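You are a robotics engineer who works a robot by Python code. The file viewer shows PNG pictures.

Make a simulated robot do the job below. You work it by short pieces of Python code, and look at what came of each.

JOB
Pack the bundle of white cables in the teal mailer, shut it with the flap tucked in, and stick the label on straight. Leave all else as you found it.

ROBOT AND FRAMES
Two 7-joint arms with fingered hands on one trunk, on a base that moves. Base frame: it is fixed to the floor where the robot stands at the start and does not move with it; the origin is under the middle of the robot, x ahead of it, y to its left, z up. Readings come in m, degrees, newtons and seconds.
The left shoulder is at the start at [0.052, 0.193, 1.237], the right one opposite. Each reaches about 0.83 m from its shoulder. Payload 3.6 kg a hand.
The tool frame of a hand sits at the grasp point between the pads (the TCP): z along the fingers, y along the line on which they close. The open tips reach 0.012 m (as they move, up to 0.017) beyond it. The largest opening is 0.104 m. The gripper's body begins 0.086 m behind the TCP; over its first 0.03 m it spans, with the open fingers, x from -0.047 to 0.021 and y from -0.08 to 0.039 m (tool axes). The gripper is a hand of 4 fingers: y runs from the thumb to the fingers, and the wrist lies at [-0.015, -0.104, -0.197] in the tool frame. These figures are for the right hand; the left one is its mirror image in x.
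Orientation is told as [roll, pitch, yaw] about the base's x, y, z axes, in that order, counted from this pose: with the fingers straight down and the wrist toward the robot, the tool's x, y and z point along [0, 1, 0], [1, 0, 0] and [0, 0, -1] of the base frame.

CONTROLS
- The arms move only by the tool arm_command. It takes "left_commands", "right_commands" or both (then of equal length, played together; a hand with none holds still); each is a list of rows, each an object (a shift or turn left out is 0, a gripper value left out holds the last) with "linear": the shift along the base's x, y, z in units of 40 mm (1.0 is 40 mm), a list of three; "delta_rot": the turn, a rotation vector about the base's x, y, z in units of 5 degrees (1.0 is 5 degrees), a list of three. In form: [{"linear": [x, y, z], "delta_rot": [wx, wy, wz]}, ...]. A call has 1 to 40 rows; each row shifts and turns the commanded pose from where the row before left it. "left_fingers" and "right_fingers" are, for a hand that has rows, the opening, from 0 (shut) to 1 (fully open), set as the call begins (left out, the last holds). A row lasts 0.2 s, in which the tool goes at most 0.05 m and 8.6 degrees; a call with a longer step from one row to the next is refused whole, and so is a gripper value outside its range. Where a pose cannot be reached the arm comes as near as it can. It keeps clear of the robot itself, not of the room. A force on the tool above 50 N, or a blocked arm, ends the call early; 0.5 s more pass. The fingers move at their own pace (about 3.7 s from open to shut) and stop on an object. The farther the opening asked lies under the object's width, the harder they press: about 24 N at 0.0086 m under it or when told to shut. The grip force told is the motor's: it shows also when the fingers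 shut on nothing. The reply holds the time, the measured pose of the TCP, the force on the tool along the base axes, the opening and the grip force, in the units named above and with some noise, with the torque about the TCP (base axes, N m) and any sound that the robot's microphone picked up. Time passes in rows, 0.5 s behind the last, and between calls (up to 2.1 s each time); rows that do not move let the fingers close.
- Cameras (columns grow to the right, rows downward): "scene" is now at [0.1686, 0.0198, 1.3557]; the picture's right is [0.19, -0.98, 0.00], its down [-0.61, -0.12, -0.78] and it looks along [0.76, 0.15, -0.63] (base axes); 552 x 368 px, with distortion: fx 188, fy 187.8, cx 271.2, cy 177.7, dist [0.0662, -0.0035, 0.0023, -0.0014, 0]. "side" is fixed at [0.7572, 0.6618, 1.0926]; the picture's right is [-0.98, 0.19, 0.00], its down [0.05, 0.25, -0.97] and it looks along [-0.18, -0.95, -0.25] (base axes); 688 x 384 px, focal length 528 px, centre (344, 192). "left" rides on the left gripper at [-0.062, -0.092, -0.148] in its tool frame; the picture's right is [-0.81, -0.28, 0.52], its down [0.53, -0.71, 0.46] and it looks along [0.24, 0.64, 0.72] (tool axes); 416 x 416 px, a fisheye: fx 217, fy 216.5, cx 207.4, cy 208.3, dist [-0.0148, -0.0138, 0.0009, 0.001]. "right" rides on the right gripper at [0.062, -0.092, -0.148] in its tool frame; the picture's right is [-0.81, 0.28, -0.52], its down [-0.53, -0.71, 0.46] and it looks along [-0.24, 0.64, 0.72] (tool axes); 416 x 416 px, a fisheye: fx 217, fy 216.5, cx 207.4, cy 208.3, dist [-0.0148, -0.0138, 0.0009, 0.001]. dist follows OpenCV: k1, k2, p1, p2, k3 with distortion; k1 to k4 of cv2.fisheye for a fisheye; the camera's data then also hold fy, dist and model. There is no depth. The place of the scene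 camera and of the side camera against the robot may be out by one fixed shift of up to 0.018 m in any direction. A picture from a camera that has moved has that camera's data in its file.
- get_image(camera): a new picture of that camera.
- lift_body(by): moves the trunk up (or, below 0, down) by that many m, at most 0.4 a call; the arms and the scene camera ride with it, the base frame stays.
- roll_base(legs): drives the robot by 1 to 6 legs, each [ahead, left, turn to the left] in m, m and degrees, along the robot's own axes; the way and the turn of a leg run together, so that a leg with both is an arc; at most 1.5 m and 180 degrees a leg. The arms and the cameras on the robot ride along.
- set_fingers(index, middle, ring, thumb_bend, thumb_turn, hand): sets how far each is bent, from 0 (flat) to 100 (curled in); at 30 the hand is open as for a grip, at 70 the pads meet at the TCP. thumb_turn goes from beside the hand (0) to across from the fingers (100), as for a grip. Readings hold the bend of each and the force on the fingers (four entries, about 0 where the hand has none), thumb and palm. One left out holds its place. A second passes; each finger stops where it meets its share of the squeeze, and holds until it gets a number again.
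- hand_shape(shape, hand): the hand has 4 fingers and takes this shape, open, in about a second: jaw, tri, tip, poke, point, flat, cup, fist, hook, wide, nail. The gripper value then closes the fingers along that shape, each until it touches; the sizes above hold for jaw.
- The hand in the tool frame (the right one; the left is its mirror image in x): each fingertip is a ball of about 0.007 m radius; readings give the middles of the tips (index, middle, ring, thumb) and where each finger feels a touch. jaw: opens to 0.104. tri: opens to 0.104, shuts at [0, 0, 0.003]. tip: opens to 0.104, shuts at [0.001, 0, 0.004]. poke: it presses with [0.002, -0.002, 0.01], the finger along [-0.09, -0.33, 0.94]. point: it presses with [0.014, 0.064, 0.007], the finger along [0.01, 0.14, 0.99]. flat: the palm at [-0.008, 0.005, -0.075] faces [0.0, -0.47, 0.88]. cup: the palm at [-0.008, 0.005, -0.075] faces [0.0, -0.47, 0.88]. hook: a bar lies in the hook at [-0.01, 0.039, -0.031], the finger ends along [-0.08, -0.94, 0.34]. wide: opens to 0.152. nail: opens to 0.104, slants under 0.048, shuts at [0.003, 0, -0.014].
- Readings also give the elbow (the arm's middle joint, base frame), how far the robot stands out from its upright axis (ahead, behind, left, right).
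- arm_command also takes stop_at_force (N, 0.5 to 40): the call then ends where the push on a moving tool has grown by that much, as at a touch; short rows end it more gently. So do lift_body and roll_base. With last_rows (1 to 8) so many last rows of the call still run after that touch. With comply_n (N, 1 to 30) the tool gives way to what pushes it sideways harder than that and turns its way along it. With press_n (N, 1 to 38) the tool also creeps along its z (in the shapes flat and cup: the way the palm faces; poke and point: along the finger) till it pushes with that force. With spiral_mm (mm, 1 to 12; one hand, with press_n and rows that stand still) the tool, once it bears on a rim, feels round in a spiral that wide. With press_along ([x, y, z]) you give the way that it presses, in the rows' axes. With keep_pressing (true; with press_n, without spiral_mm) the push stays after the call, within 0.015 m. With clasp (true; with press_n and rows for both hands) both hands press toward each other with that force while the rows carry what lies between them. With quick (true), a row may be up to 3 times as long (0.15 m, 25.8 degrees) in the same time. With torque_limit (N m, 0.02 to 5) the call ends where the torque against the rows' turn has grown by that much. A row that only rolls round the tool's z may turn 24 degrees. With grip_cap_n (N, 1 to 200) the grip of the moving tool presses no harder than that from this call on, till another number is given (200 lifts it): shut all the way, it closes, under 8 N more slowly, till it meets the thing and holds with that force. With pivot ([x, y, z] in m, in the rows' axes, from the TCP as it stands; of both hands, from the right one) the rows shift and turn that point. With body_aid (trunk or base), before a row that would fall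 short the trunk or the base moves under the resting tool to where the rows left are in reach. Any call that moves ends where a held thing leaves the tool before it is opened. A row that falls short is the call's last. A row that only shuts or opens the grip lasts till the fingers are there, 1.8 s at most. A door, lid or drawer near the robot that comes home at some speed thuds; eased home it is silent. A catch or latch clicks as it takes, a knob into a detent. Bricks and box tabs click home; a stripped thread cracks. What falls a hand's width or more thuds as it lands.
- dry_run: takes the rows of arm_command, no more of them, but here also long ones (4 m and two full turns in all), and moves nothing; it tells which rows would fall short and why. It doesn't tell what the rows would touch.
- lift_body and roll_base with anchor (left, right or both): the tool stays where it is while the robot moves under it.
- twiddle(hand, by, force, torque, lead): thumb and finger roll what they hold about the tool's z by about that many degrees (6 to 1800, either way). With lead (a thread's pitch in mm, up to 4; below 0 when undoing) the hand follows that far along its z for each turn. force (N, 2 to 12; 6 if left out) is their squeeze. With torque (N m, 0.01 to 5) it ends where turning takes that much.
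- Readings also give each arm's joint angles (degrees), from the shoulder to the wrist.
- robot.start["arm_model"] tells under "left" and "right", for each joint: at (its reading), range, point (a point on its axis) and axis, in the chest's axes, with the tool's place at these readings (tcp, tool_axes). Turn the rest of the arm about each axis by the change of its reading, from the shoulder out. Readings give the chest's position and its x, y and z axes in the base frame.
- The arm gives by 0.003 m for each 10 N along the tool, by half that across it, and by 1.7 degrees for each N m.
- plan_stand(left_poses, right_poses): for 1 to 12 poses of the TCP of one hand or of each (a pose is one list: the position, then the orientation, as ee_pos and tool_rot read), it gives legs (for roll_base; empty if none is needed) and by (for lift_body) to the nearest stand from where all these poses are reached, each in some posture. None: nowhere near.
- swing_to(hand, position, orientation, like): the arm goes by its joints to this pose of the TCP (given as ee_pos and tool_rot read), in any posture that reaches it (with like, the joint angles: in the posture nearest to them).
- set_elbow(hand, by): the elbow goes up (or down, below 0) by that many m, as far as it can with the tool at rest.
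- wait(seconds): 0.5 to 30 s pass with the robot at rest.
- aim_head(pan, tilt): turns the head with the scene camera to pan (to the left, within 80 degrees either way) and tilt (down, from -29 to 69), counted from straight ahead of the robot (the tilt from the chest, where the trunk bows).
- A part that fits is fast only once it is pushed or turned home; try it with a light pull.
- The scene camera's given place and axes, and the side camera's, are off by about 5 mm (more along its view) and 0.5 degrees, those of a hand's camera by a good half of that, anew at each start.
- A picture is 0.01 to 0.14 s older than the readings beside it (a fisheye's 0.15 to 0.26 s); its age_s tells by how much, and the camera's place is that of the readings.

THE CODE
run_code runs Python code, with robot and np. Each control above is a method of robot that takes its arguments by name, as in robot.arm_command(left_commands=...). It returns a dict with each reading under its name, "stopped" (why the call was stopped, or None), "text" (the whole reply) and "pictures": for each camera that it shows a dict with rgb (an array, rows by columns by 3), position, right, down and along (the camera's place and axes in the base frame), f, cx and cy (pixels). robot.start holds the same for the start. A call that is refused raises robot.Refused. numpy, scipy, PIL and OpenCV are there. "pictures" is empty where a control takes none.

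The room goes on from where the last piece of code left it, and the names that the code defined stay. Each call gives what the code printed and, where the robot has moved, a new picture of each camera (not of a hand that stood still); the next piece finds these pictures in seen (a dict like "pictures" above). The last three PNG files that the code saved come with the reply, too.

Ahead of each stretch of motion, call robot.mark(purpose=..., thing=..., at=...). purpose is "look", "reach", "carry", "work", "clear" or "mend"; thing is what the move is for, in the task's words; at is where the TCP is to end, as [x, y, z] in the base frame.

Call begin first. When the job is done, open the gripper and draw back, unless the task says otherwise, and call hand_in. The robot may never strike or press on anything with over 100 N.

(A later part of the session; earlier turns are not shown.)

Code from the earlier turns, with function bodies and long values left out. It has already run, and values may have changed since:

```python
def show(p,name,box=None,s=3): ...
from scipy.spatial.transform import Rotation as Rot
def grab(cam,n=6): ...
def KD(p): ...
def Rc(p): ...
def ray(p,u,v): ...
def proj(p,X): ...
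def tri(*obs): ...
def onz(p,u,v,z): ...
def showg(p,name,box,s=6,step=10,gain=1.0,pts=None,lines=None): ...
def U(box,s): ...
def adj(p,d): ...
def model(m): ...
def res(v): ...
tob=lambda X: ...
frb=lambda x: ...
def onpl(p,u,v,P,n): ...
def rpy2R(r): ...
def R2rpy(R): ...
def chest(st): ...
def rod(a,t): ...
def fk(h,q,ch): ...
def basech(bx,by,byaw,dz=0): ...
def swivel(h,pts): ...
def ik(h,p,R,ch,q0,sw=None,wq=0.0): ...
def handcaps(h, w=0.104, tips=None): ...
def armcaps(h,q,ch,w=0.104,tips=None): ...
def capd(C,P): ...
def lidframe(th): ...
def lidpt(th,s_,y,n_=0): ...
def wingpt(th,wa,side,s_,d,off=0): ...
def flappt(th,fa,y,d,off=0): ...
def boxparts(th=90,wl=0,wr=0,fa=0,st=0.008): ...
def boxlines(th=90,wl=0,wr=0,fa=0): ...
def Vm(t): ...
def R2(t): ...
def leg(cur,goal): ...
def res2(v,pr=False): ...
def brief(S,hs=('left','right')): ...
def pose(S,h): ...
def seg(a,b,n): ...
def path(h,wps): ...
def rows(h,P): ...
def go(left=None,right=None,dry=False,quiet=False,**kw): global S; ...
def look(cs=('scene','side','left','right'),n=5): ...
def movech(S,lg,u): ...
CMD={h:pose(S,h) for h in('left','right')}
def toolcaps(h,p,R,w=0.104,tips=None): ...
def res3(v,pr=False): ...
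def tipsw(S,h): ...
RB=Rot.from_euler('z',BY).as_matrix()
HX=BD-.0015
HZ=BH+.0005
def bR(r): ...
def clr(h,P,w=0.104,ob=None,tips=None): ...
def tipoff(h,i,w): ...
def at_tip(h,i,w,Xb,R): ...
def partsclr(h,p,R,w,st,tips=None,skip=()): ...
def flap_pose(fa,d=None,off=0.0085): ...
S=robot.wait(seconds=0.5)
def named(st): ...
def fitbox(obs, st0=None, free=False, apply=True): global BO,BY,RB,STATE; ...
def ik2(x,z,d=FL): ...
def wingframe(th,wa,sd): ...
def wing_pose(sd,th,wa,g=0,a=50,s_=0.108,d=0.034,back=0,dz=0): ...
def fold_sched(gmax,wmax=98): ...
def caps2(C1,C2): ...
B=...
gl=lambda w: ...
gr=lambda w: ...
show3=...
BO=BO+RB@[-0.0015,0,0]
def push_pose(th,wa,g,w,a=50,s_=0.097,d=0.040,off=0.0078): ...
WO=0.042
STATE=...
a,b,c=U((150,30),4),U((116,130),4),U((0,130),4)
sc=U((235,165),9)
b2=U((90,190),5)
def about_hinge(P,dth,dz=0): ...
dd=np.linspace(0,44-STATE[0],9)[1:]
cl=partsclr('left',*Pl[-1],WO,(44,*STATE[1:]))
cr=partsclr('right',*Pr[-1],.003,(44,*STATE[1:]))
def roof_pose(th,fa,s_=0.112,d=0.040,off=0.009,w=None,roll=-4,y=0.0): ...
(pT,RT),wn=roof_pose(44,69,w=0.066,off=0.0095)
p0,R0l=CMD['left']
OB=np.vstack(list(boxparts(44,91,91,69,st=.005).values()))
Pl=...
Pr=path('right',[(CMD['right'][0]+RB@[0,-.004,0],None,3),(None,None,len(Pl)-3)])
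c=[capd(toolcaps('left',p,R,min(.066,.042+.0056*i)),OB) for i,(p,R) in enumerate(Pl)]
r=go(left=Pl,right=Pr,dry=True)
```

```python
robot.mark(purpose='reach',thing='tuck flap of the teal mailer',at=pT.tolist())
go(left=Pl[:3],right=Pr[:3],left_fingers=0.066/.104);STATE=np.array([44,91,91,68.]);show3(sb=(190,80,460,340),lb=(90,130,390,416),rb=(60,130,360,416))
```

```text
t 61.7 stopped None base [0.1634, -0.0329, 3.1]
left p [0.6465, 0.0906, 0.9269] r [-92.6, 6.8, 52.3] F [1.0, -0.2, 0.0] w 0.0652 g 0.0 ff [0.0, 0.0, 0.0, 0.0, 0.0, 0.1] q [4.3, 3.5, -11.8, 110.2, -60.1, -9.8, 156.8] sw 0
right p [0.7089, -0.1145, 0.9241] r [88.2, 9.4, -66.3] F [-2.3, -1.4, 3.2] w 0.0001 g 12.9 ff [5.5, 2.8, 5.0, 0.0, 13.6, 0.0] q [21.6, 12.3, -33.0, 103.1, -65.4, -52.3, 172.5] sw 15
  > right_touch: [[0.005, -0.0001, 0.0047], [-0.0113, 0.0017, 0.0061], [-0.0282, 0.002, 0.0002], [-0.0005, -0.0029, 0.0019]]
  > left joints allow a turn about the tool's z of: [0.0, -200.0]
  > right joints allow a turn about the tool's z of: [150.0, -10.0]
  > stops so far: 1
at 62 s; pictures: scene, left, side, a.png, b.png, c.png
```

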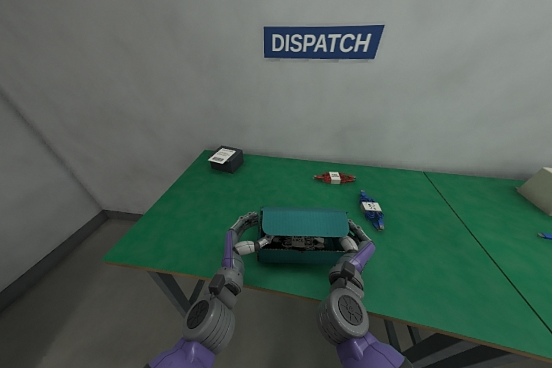

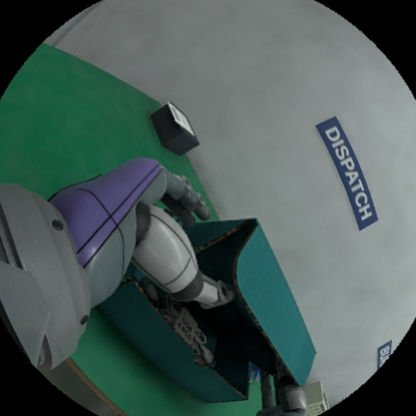

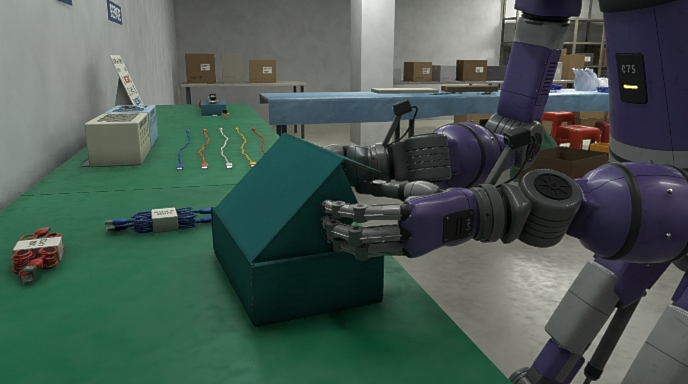

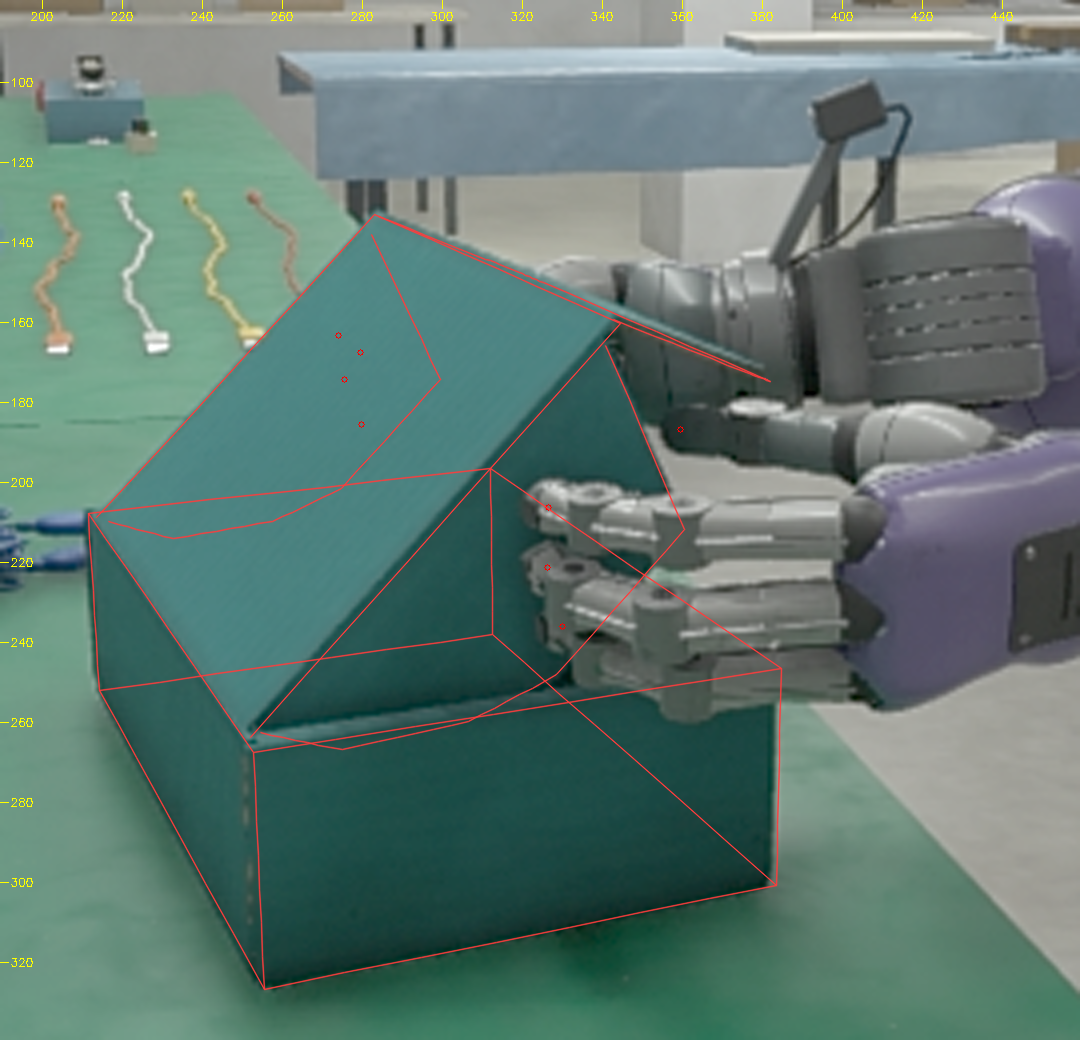

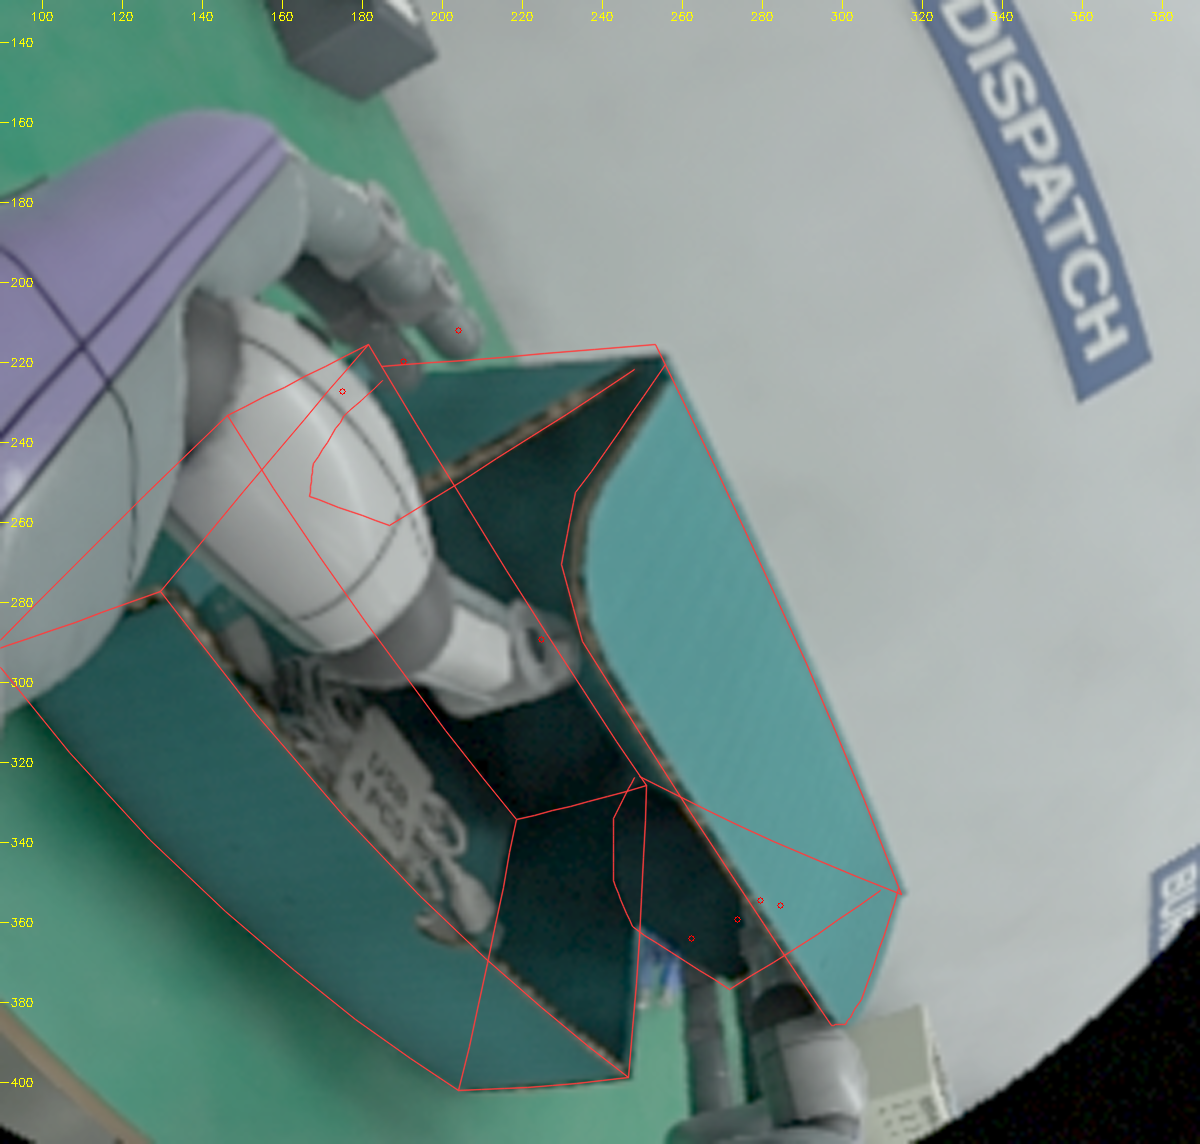

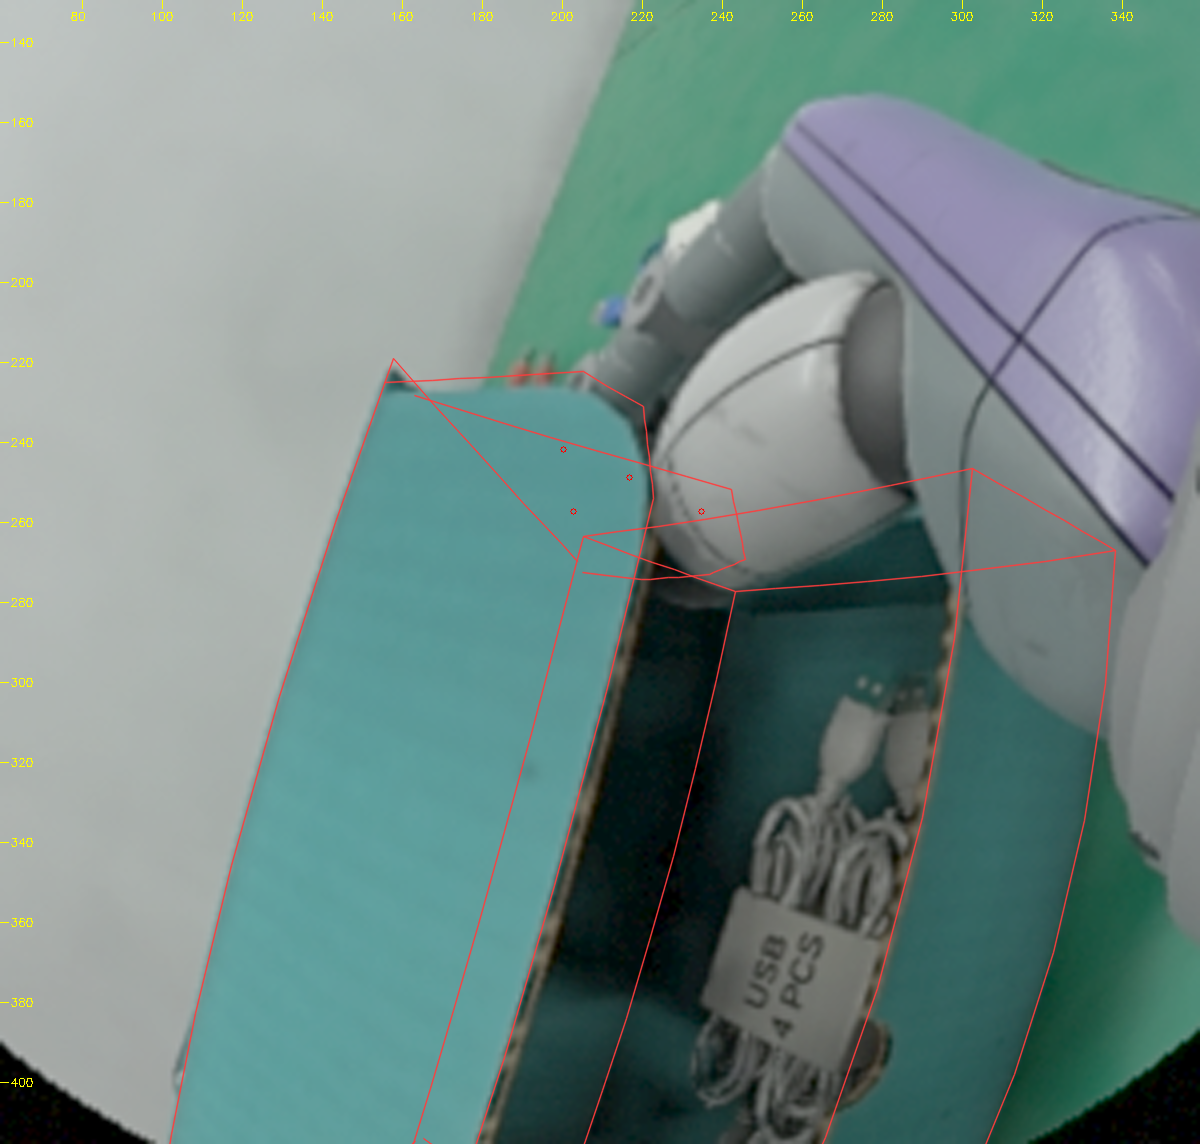

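```python
(pT,RT),_=roof_pose(44,69,w=0.066,off=0.0085)
go(left=Pl[3:]+[(pT+[0,0,.005],RT),(pT,RT)]);show3(sb=(190,60,460,340),lb=(90,130,390,416),rb=(30,160,330,416))
```

```text
t 66.2 stopped None base [0.1634, -0.0329, 3.1]
left p [0.668, -0.0114, 0.9653] r [-4.4, 8.1, 12.9] F [1.0, -0.4, 2.0] w 0.0651 g 0.1 ff [0.1, 1.8, 0.0, 0.1, 0.1, 0.1] q [82.7, 19.5, -66.7, 103.0, 36.9, -98.7, 79.1] sw 61
  > left_touch: [-, [0.0152, 0.0392, 0.0122], -, -]
  > right_touch: [[0.0062, 0.001, 0.005], [-0.0109, 0.0029, 0.0058], [-0.0286, 0.0032, 0.0009], [0.0012, -0.0038, 0.0031]]
  > left joints allow a turn about the tool's z of: [160.0, -110.0]
  > stops so far: 1
at 66 s; pictures: scene, left, side, a.png, b.png, c.png
```

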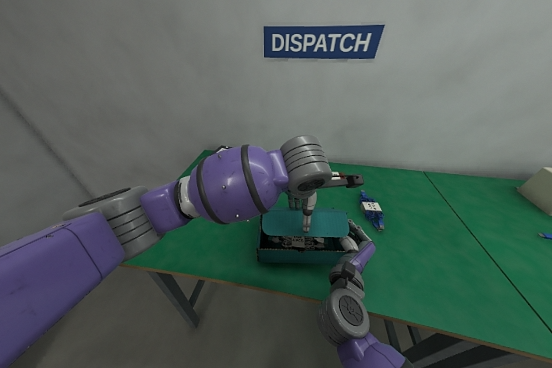

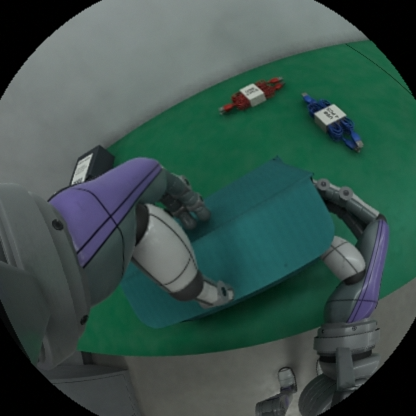

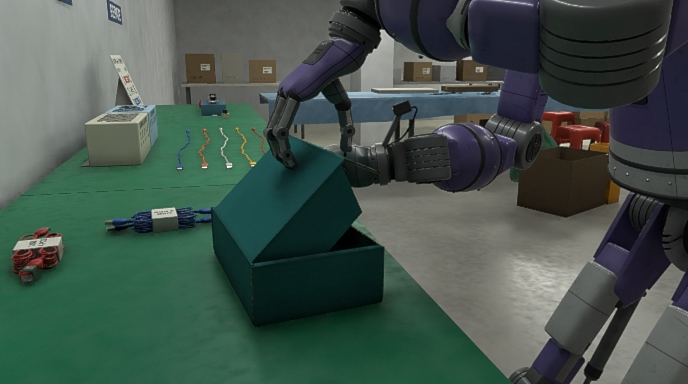

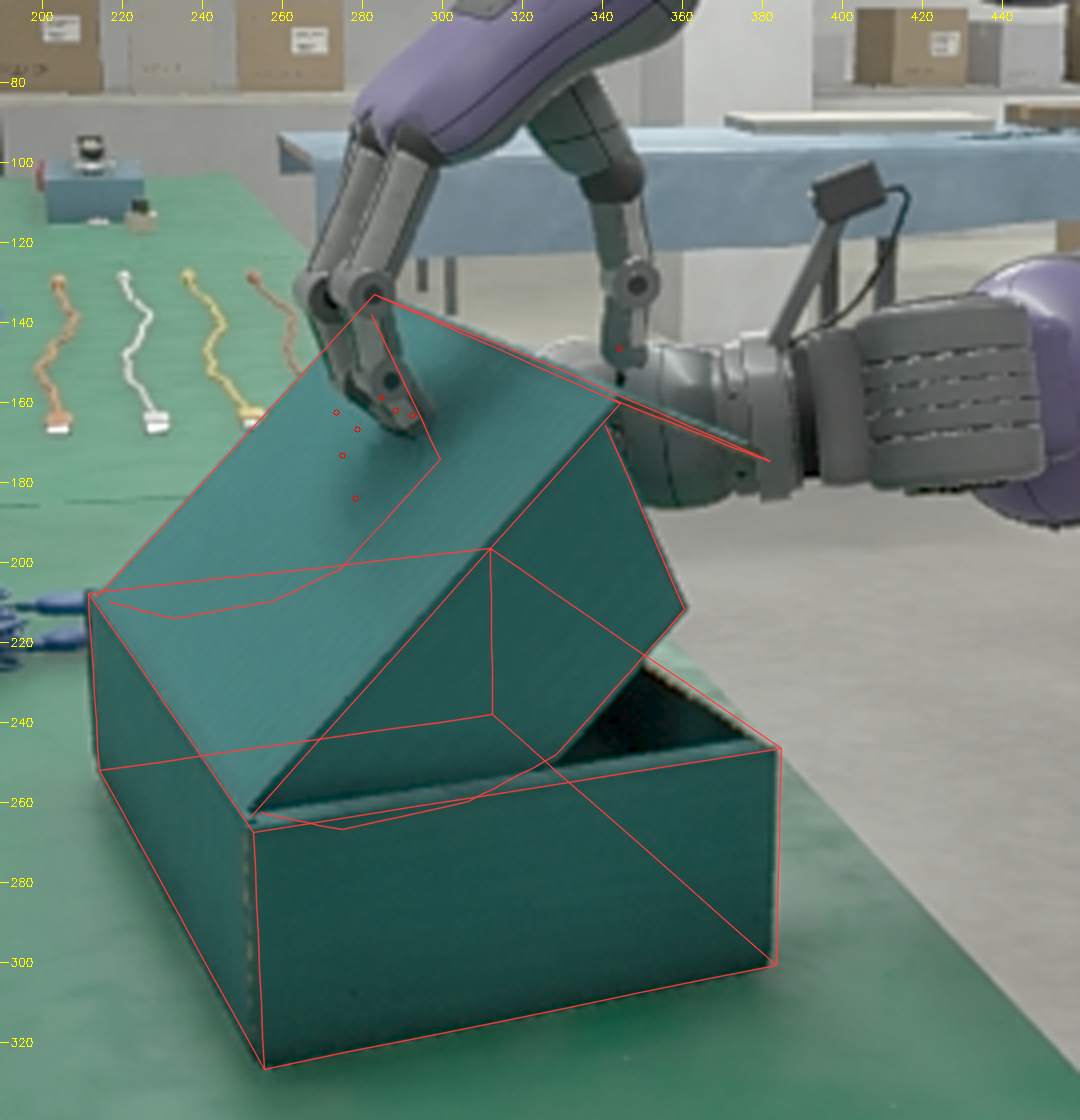

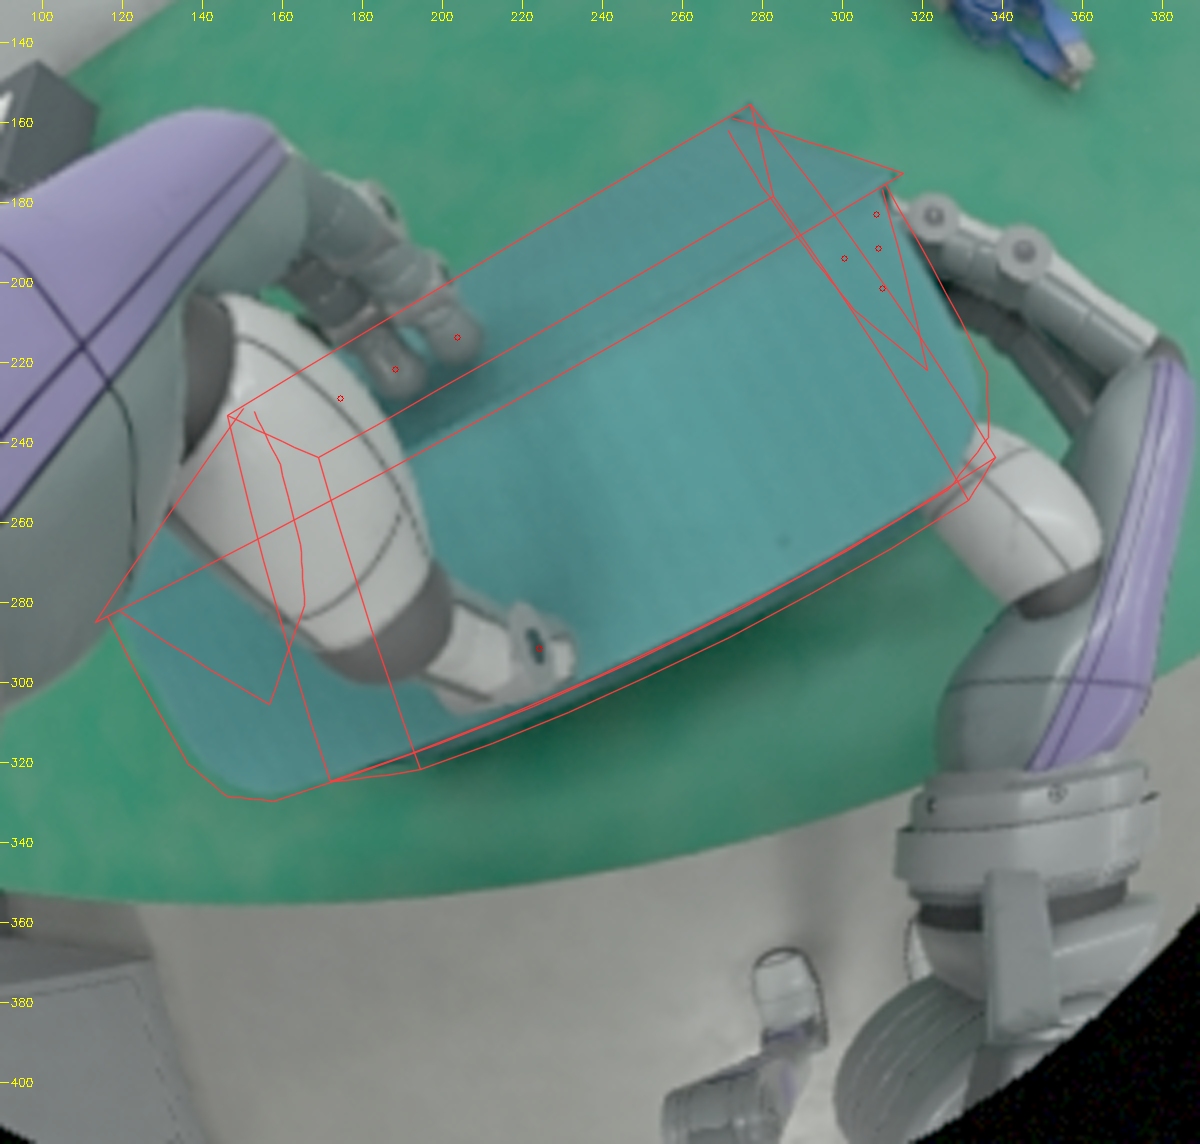

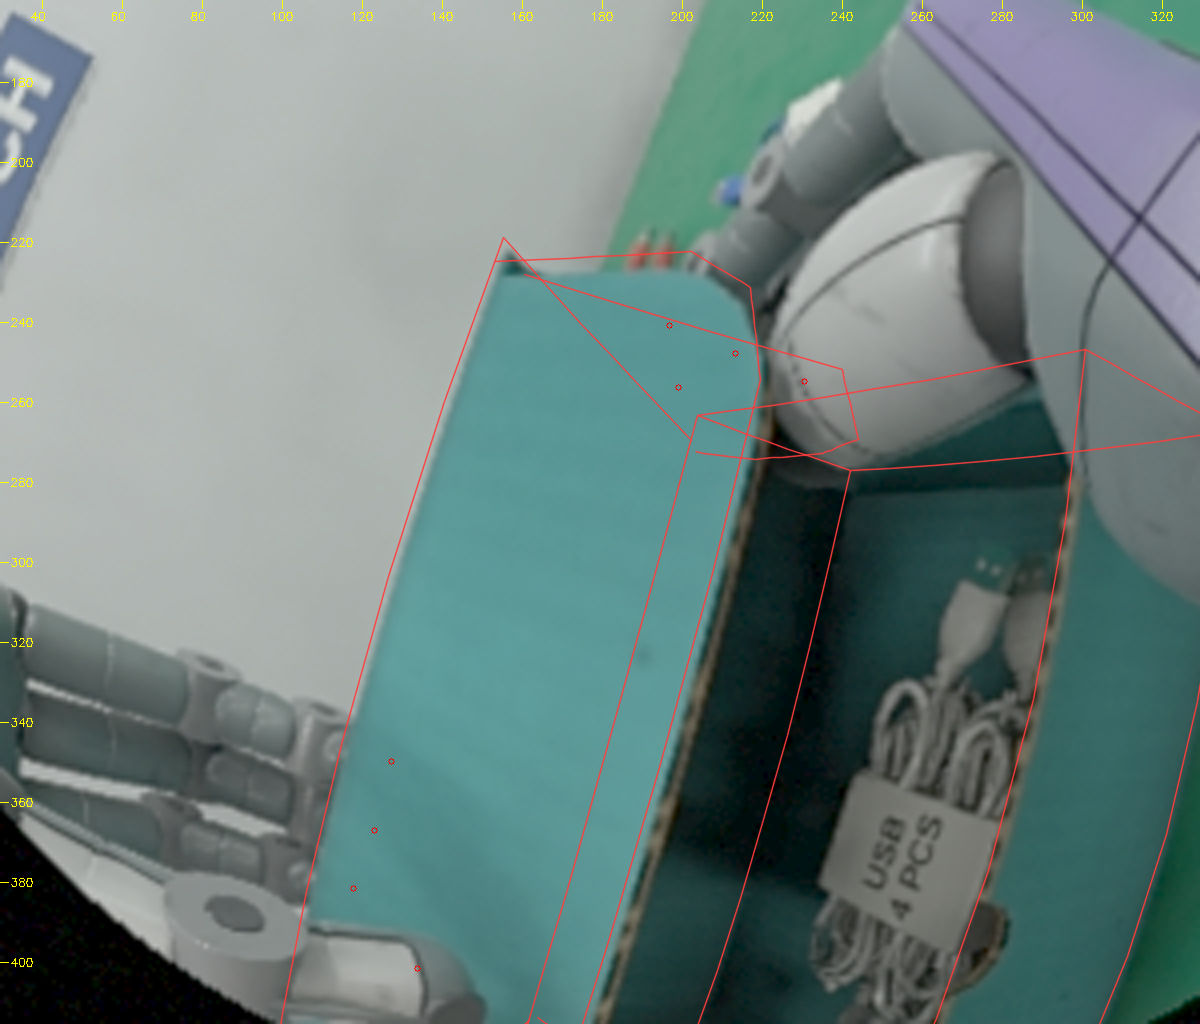

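```python
p0,R0r=CMD['right']
Pr=path('right',[(p0+RB@[0,-.001,0],None,4),(p0+RB@[-.035,-.009,-.002],None,2),(p0+RB@[-.07,-.04,-.002],None,2),(p0+RB@[-.085,-.075,.004],bR((82,4,-68)),2)])
c=clr('right',Pr[4:],.028);print(c)
def roof_path(L,w0,w1):
    out=[]
    for i,(t,f,d) in enumerate(L):
        w=max(w1,w0-.0056*(i+1));P,wn=roof_pose(t,f,s_=0.114,d=d,w=w,off=.0085);out.append(P);print(round(t),round(f),round(wn,4),R2rpy(RB.T@P[1]).round(0))
    return out
L=[(44-13*u,69+45*u,0.044-.004*u) for u in np.arange(1,9)/8]
WC=0.042
Pl=roof_path(L,.066,WC)
r=go(right=Pr,dry=True)
if min(c)[0]>0.001 and 'every row is in reach' in r['text']:
    robot.mark(purpose='clear',thing='side wing of the teal mailer',at=Pr[-1][0].tolist())
    go(right=Pr,right_fingers=0.028/.104);brief(S,['left'])
    B=look(('side',));showg(B['side'],'a.png',(190,60,460,340),3,20,1.8,lines=boxlines(*STATE))
```

```text
[(0.0055, 'tt'), (0.006, 'tt'), (0.0134, 't'), (0.0241, 'tt'), (0.039, 'tt'), (0.057, 'tt')]
42 75 0.058 [-4.  1. -0.]
41 80 0.0559 [-4. -4.  0.]
39 86 0.0537 [-4. -8. -0.]
38 92 0.0513 [ -4. -13.   0.]
36 97 0.0488 [ -4. -17.  -0.]
34 103 0.0461 [ -4. -22.   0.]
33 108 0.0434 [ -4. -26.  -0.]
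31 114 0.0405 [ -4. -31.   0.]
every row is in reach
t 69.8 stopped None base [0.1634, -0.0329, 3.1]
right p [0.6439, -0.2063, 0.9261] r [81.8, 4.1, -55.0] F [0.7, 0.4, -0.1] w 0.0271 g 0.0 ff [0.0, 0.1, 0.0, 0.0, 0.0, 0.0] q [1.3, 27.3, -14.5, 120.4, -49.6, -32.1, 159.0] sw 36
  > left_touch: [-, [0.0144, 0.0392, 0.0122], -, -]
  > right joints allow a turn about the tool's z of: [140.0, -10.0]
  > stops so far: 1
t 69.8 stopped None base [0.1634, -0.0329, 3.1]
left p [0.6682, -0.011, 0.9648] r [-4.4, 8.1, 12.9] F [1.1, -0.9, 2.2] w 0.0648 g 0.0 ff [0.1, 2.3, 0.0, 0.0, 0.0, 0.0] q [82.6, 19.5, -66.8, 103.1, 36.8, -98.6, 79.1] sw 61
  > left_touch: [-, [0.0144, 0.0392, 0.0122], -, -]
  > right joints allow a turn about the tool's z of: [140.0, -10.0]
  > stops so far: 1
at 70 s; pictures: scene, right, side, a.png
```

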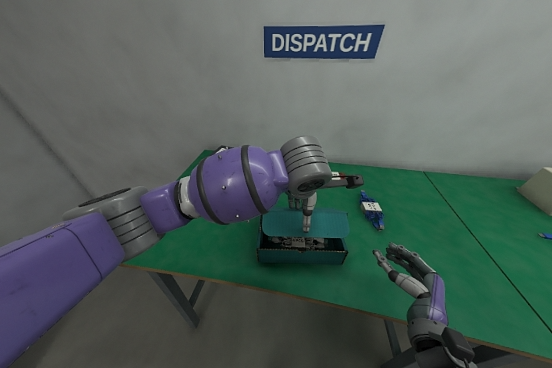

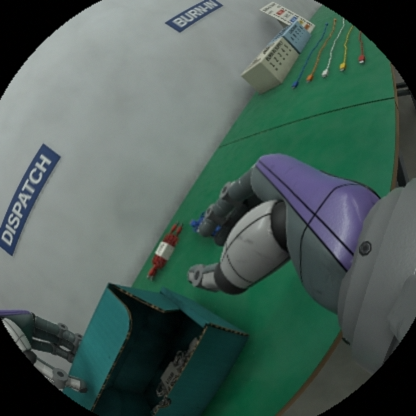

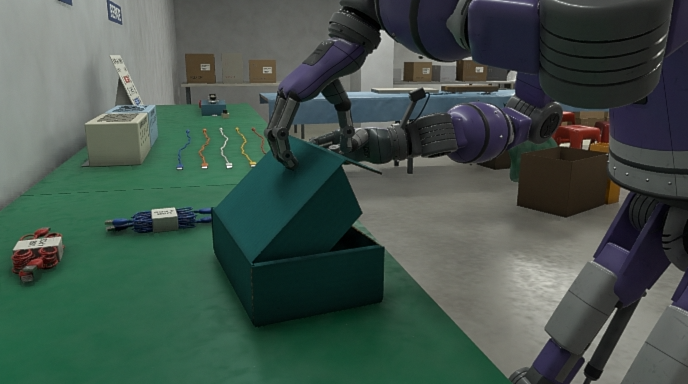

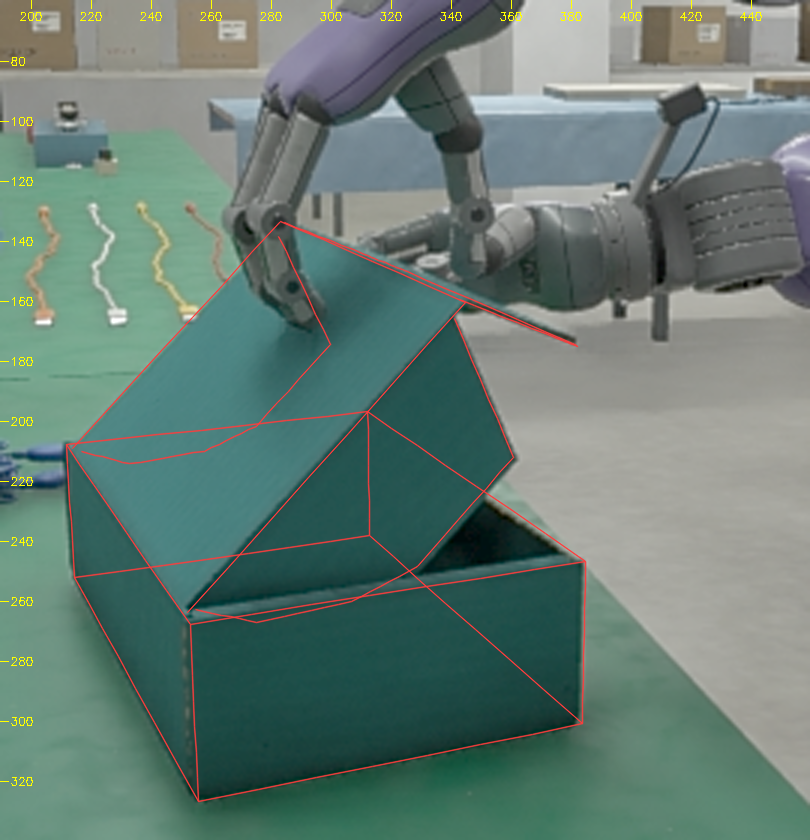

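```python
WC=0.043
L=[(44-13*u,69+41*u,0.044-.004*u) for u in np.arange(1,7)/6]
Pl=roof_path(L,.066,WC);Pl+=[Pl[-1]]*6
Pr=path('right',[(frb([-0.03,-0.2,0.16]),bR((15,-8,-8)),12)])
r=go(left=Pl,right=Pr,dry=True)
if 'every row is in reach' in r['text']:
    robot.mark(purpose='work',thing='tuck flap of the teal mailer',at=Pl[-1][0].tolist())
    go(left=Pl,right=Pr,left_fingers=WC/.104);STATE=np.array([31,91,91,110.]);show3(sb=(190,80,460,340),lb=(90,130,390,416),rb=(0,20,300,300))
```

```text
42 76 0.0576 [-4. -0.  0.]
40 83 0.0549 [-4. -6.  0.]
38 90 0.052 [ -4. -12.  -0.]
35 96 0.0489 [ -4. -17.   0.]
33 103 0.0457 [ -4. -23.   0.]
31 110 0.0423 [ -4. -29.   0.]
every row is in reach
t 72.7 stopped None base [0.1634, -0.0329, 3.1]
left p [0.6617, -0.0125, 0.9281] r [-4.1, -28.3, 12.7] F [-0.1, -0.7, 3.5] w 0.043 g 1.7 ff [1.5, 0.7, 0.5, 0.0, 2.0, 0.1] q [76.5, 21.5, -90.9, 114.0, -10.6, -98.0, 96.8] sw 70
right p [0.6456, -0.2201, 0.9635] r [14.9, -8.3, 4.9] F [0.0, 0.0, 0.5] w 0.0271 g 0.1 ff [0.0, 0.1, 0.1, 0.0, 0.0, 0.0] q [56.9, 72.4, -50.5, 126.8, 40.1, -49.3, 63.6] sw 84
  > left_touch: [[-0.0063, 0.0243, 0.0067], [0.0106, 0.0252, 0.0073], [0.028, 0.0232, 0.0024], [-0.0003, -0.025, 0.0085]]
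  > left joints allow a turn about the tool's z of: [110.0, -80.0]
  > right joints allow a turn about the tool's z of: [120.0, -20.0]
  > stops so far: 1
at 73 s; pictures: scene, right, left, side, a.png, b.png, c.png
```

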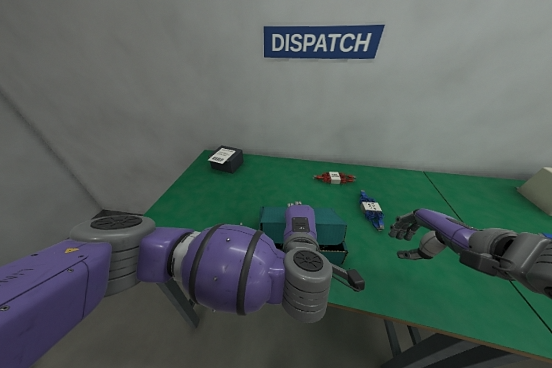

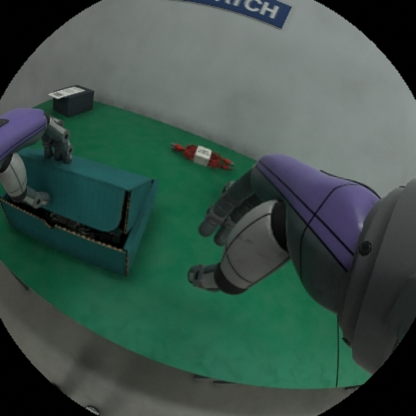

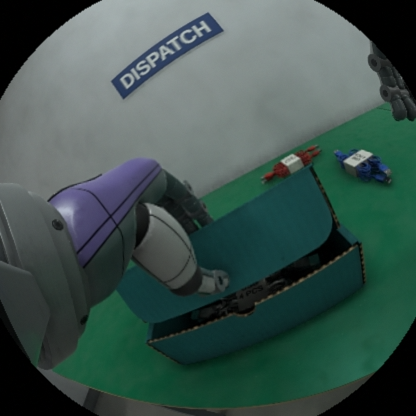

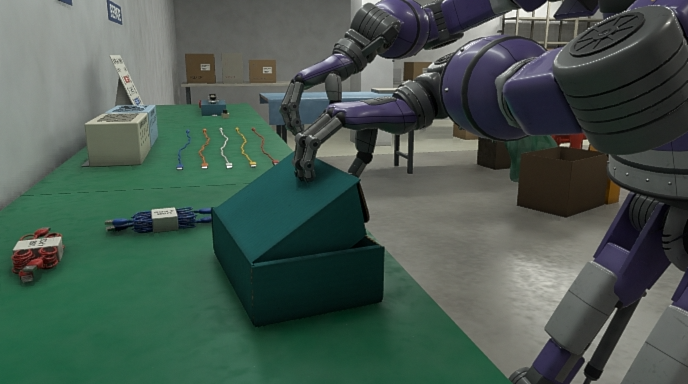

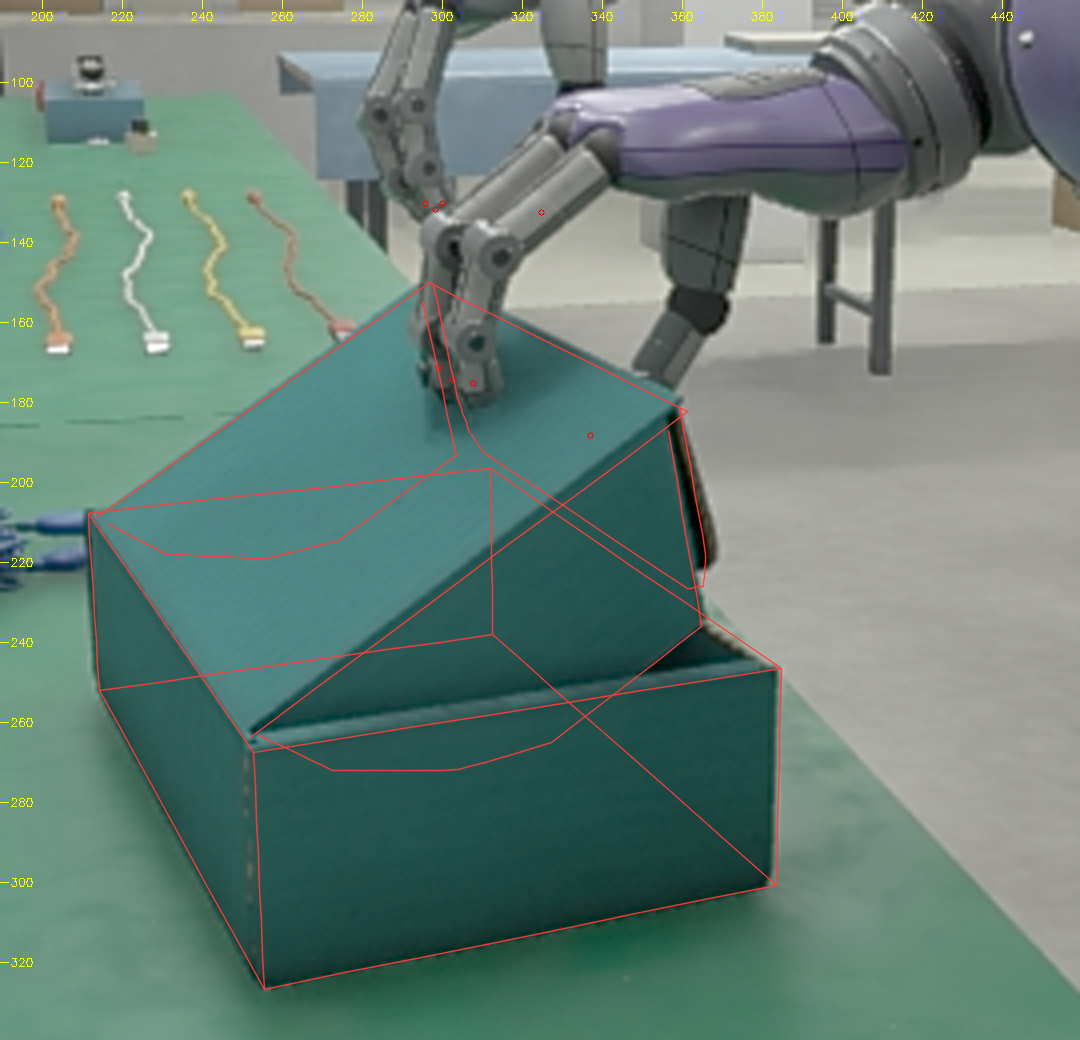

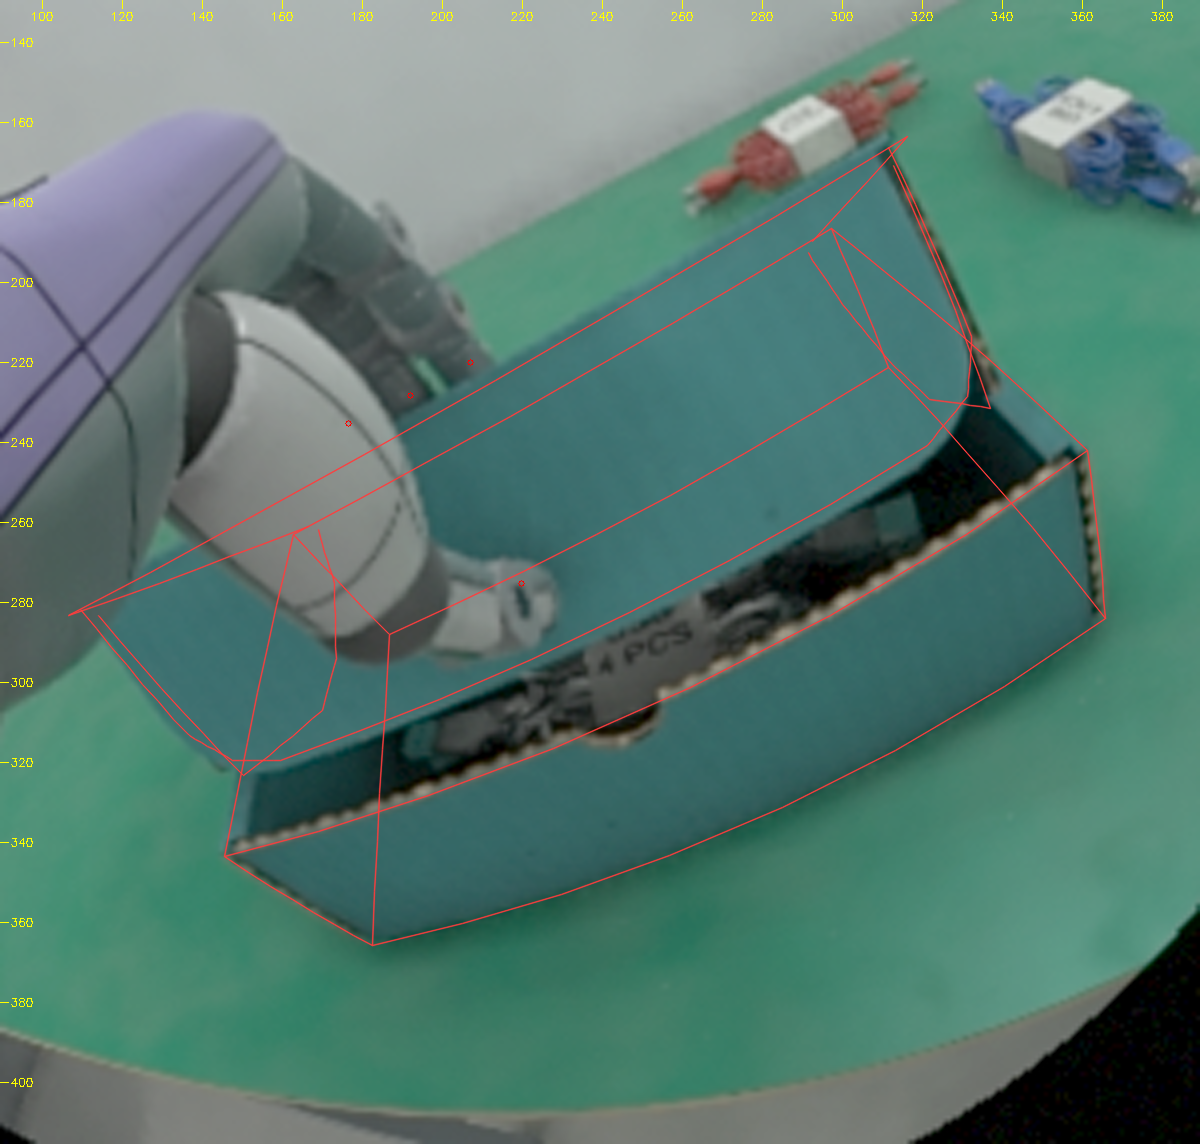

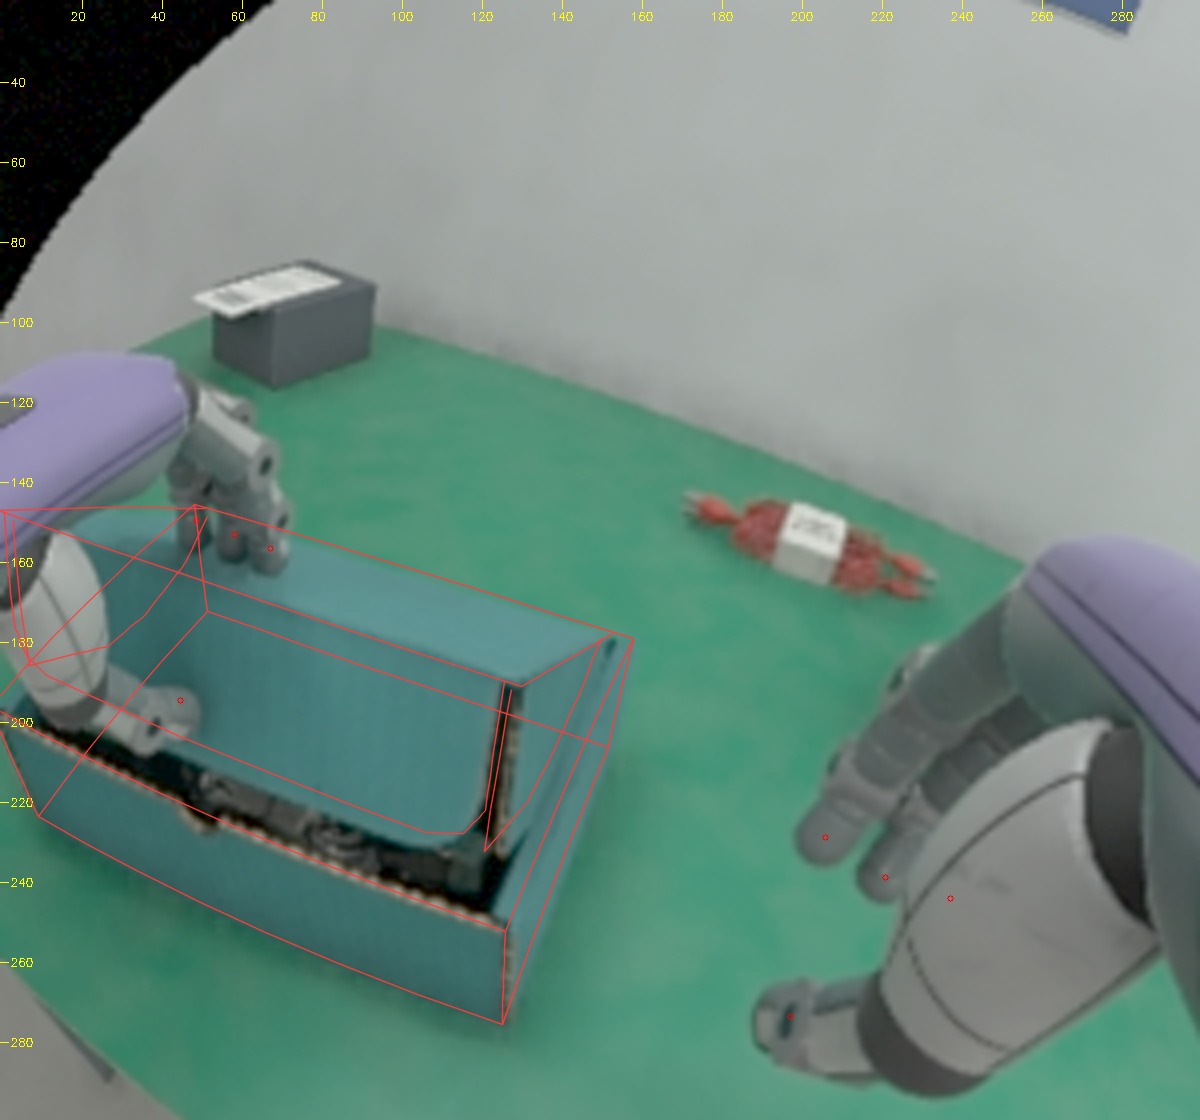

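```python
Pl=[about_hinge(CMD['left'],d) for d in np.linspace(0,-12.5,5)[1:]]
p,R=Pl[-1];print(tob(p+R@tipoff('left',3,WC)),tob(p+R@tipoff('left',1,WC)))
go(left=Pl,stop_at_force=5);STATE=np.array([19,91,91,107.]);show3(sb=(190,80,460,340),lb=(90,130,390,416),rb=(0,90,220,300))
```

```text
[0.0034 0.0001 0.0771] [0.0483 0.011  0.1131]
t 74.3 stopped None base [0.1634, -0.0329, 3.1]
left p [0.651, -0.0153, 0.8998] r [-4.0, -40.7, 12.7] F [-1.7, -0.2, 2.4] w 0.0432 g 1.7 ff [0.8, 0.4, 0.6, 0.0, 2.6, 0.0] q [71.7, 19.3, -99.7, 108.1, -29.3, -99.4, 103.1] sw 70
  > left_touch: [[-0.0056, 0.0244, 0.0069], [0.0112, 0.0253, 0.0072], [0.0277, 0.0228, 0.0044], [0.0005, -0.0262, 0.0078]]
  > left joints allow a turn about the tool's z of: [130.0, -100.0]
  > stops so far: 1
at 74 s; pictures: scene, left, side, a.png, b.png, c.png
```

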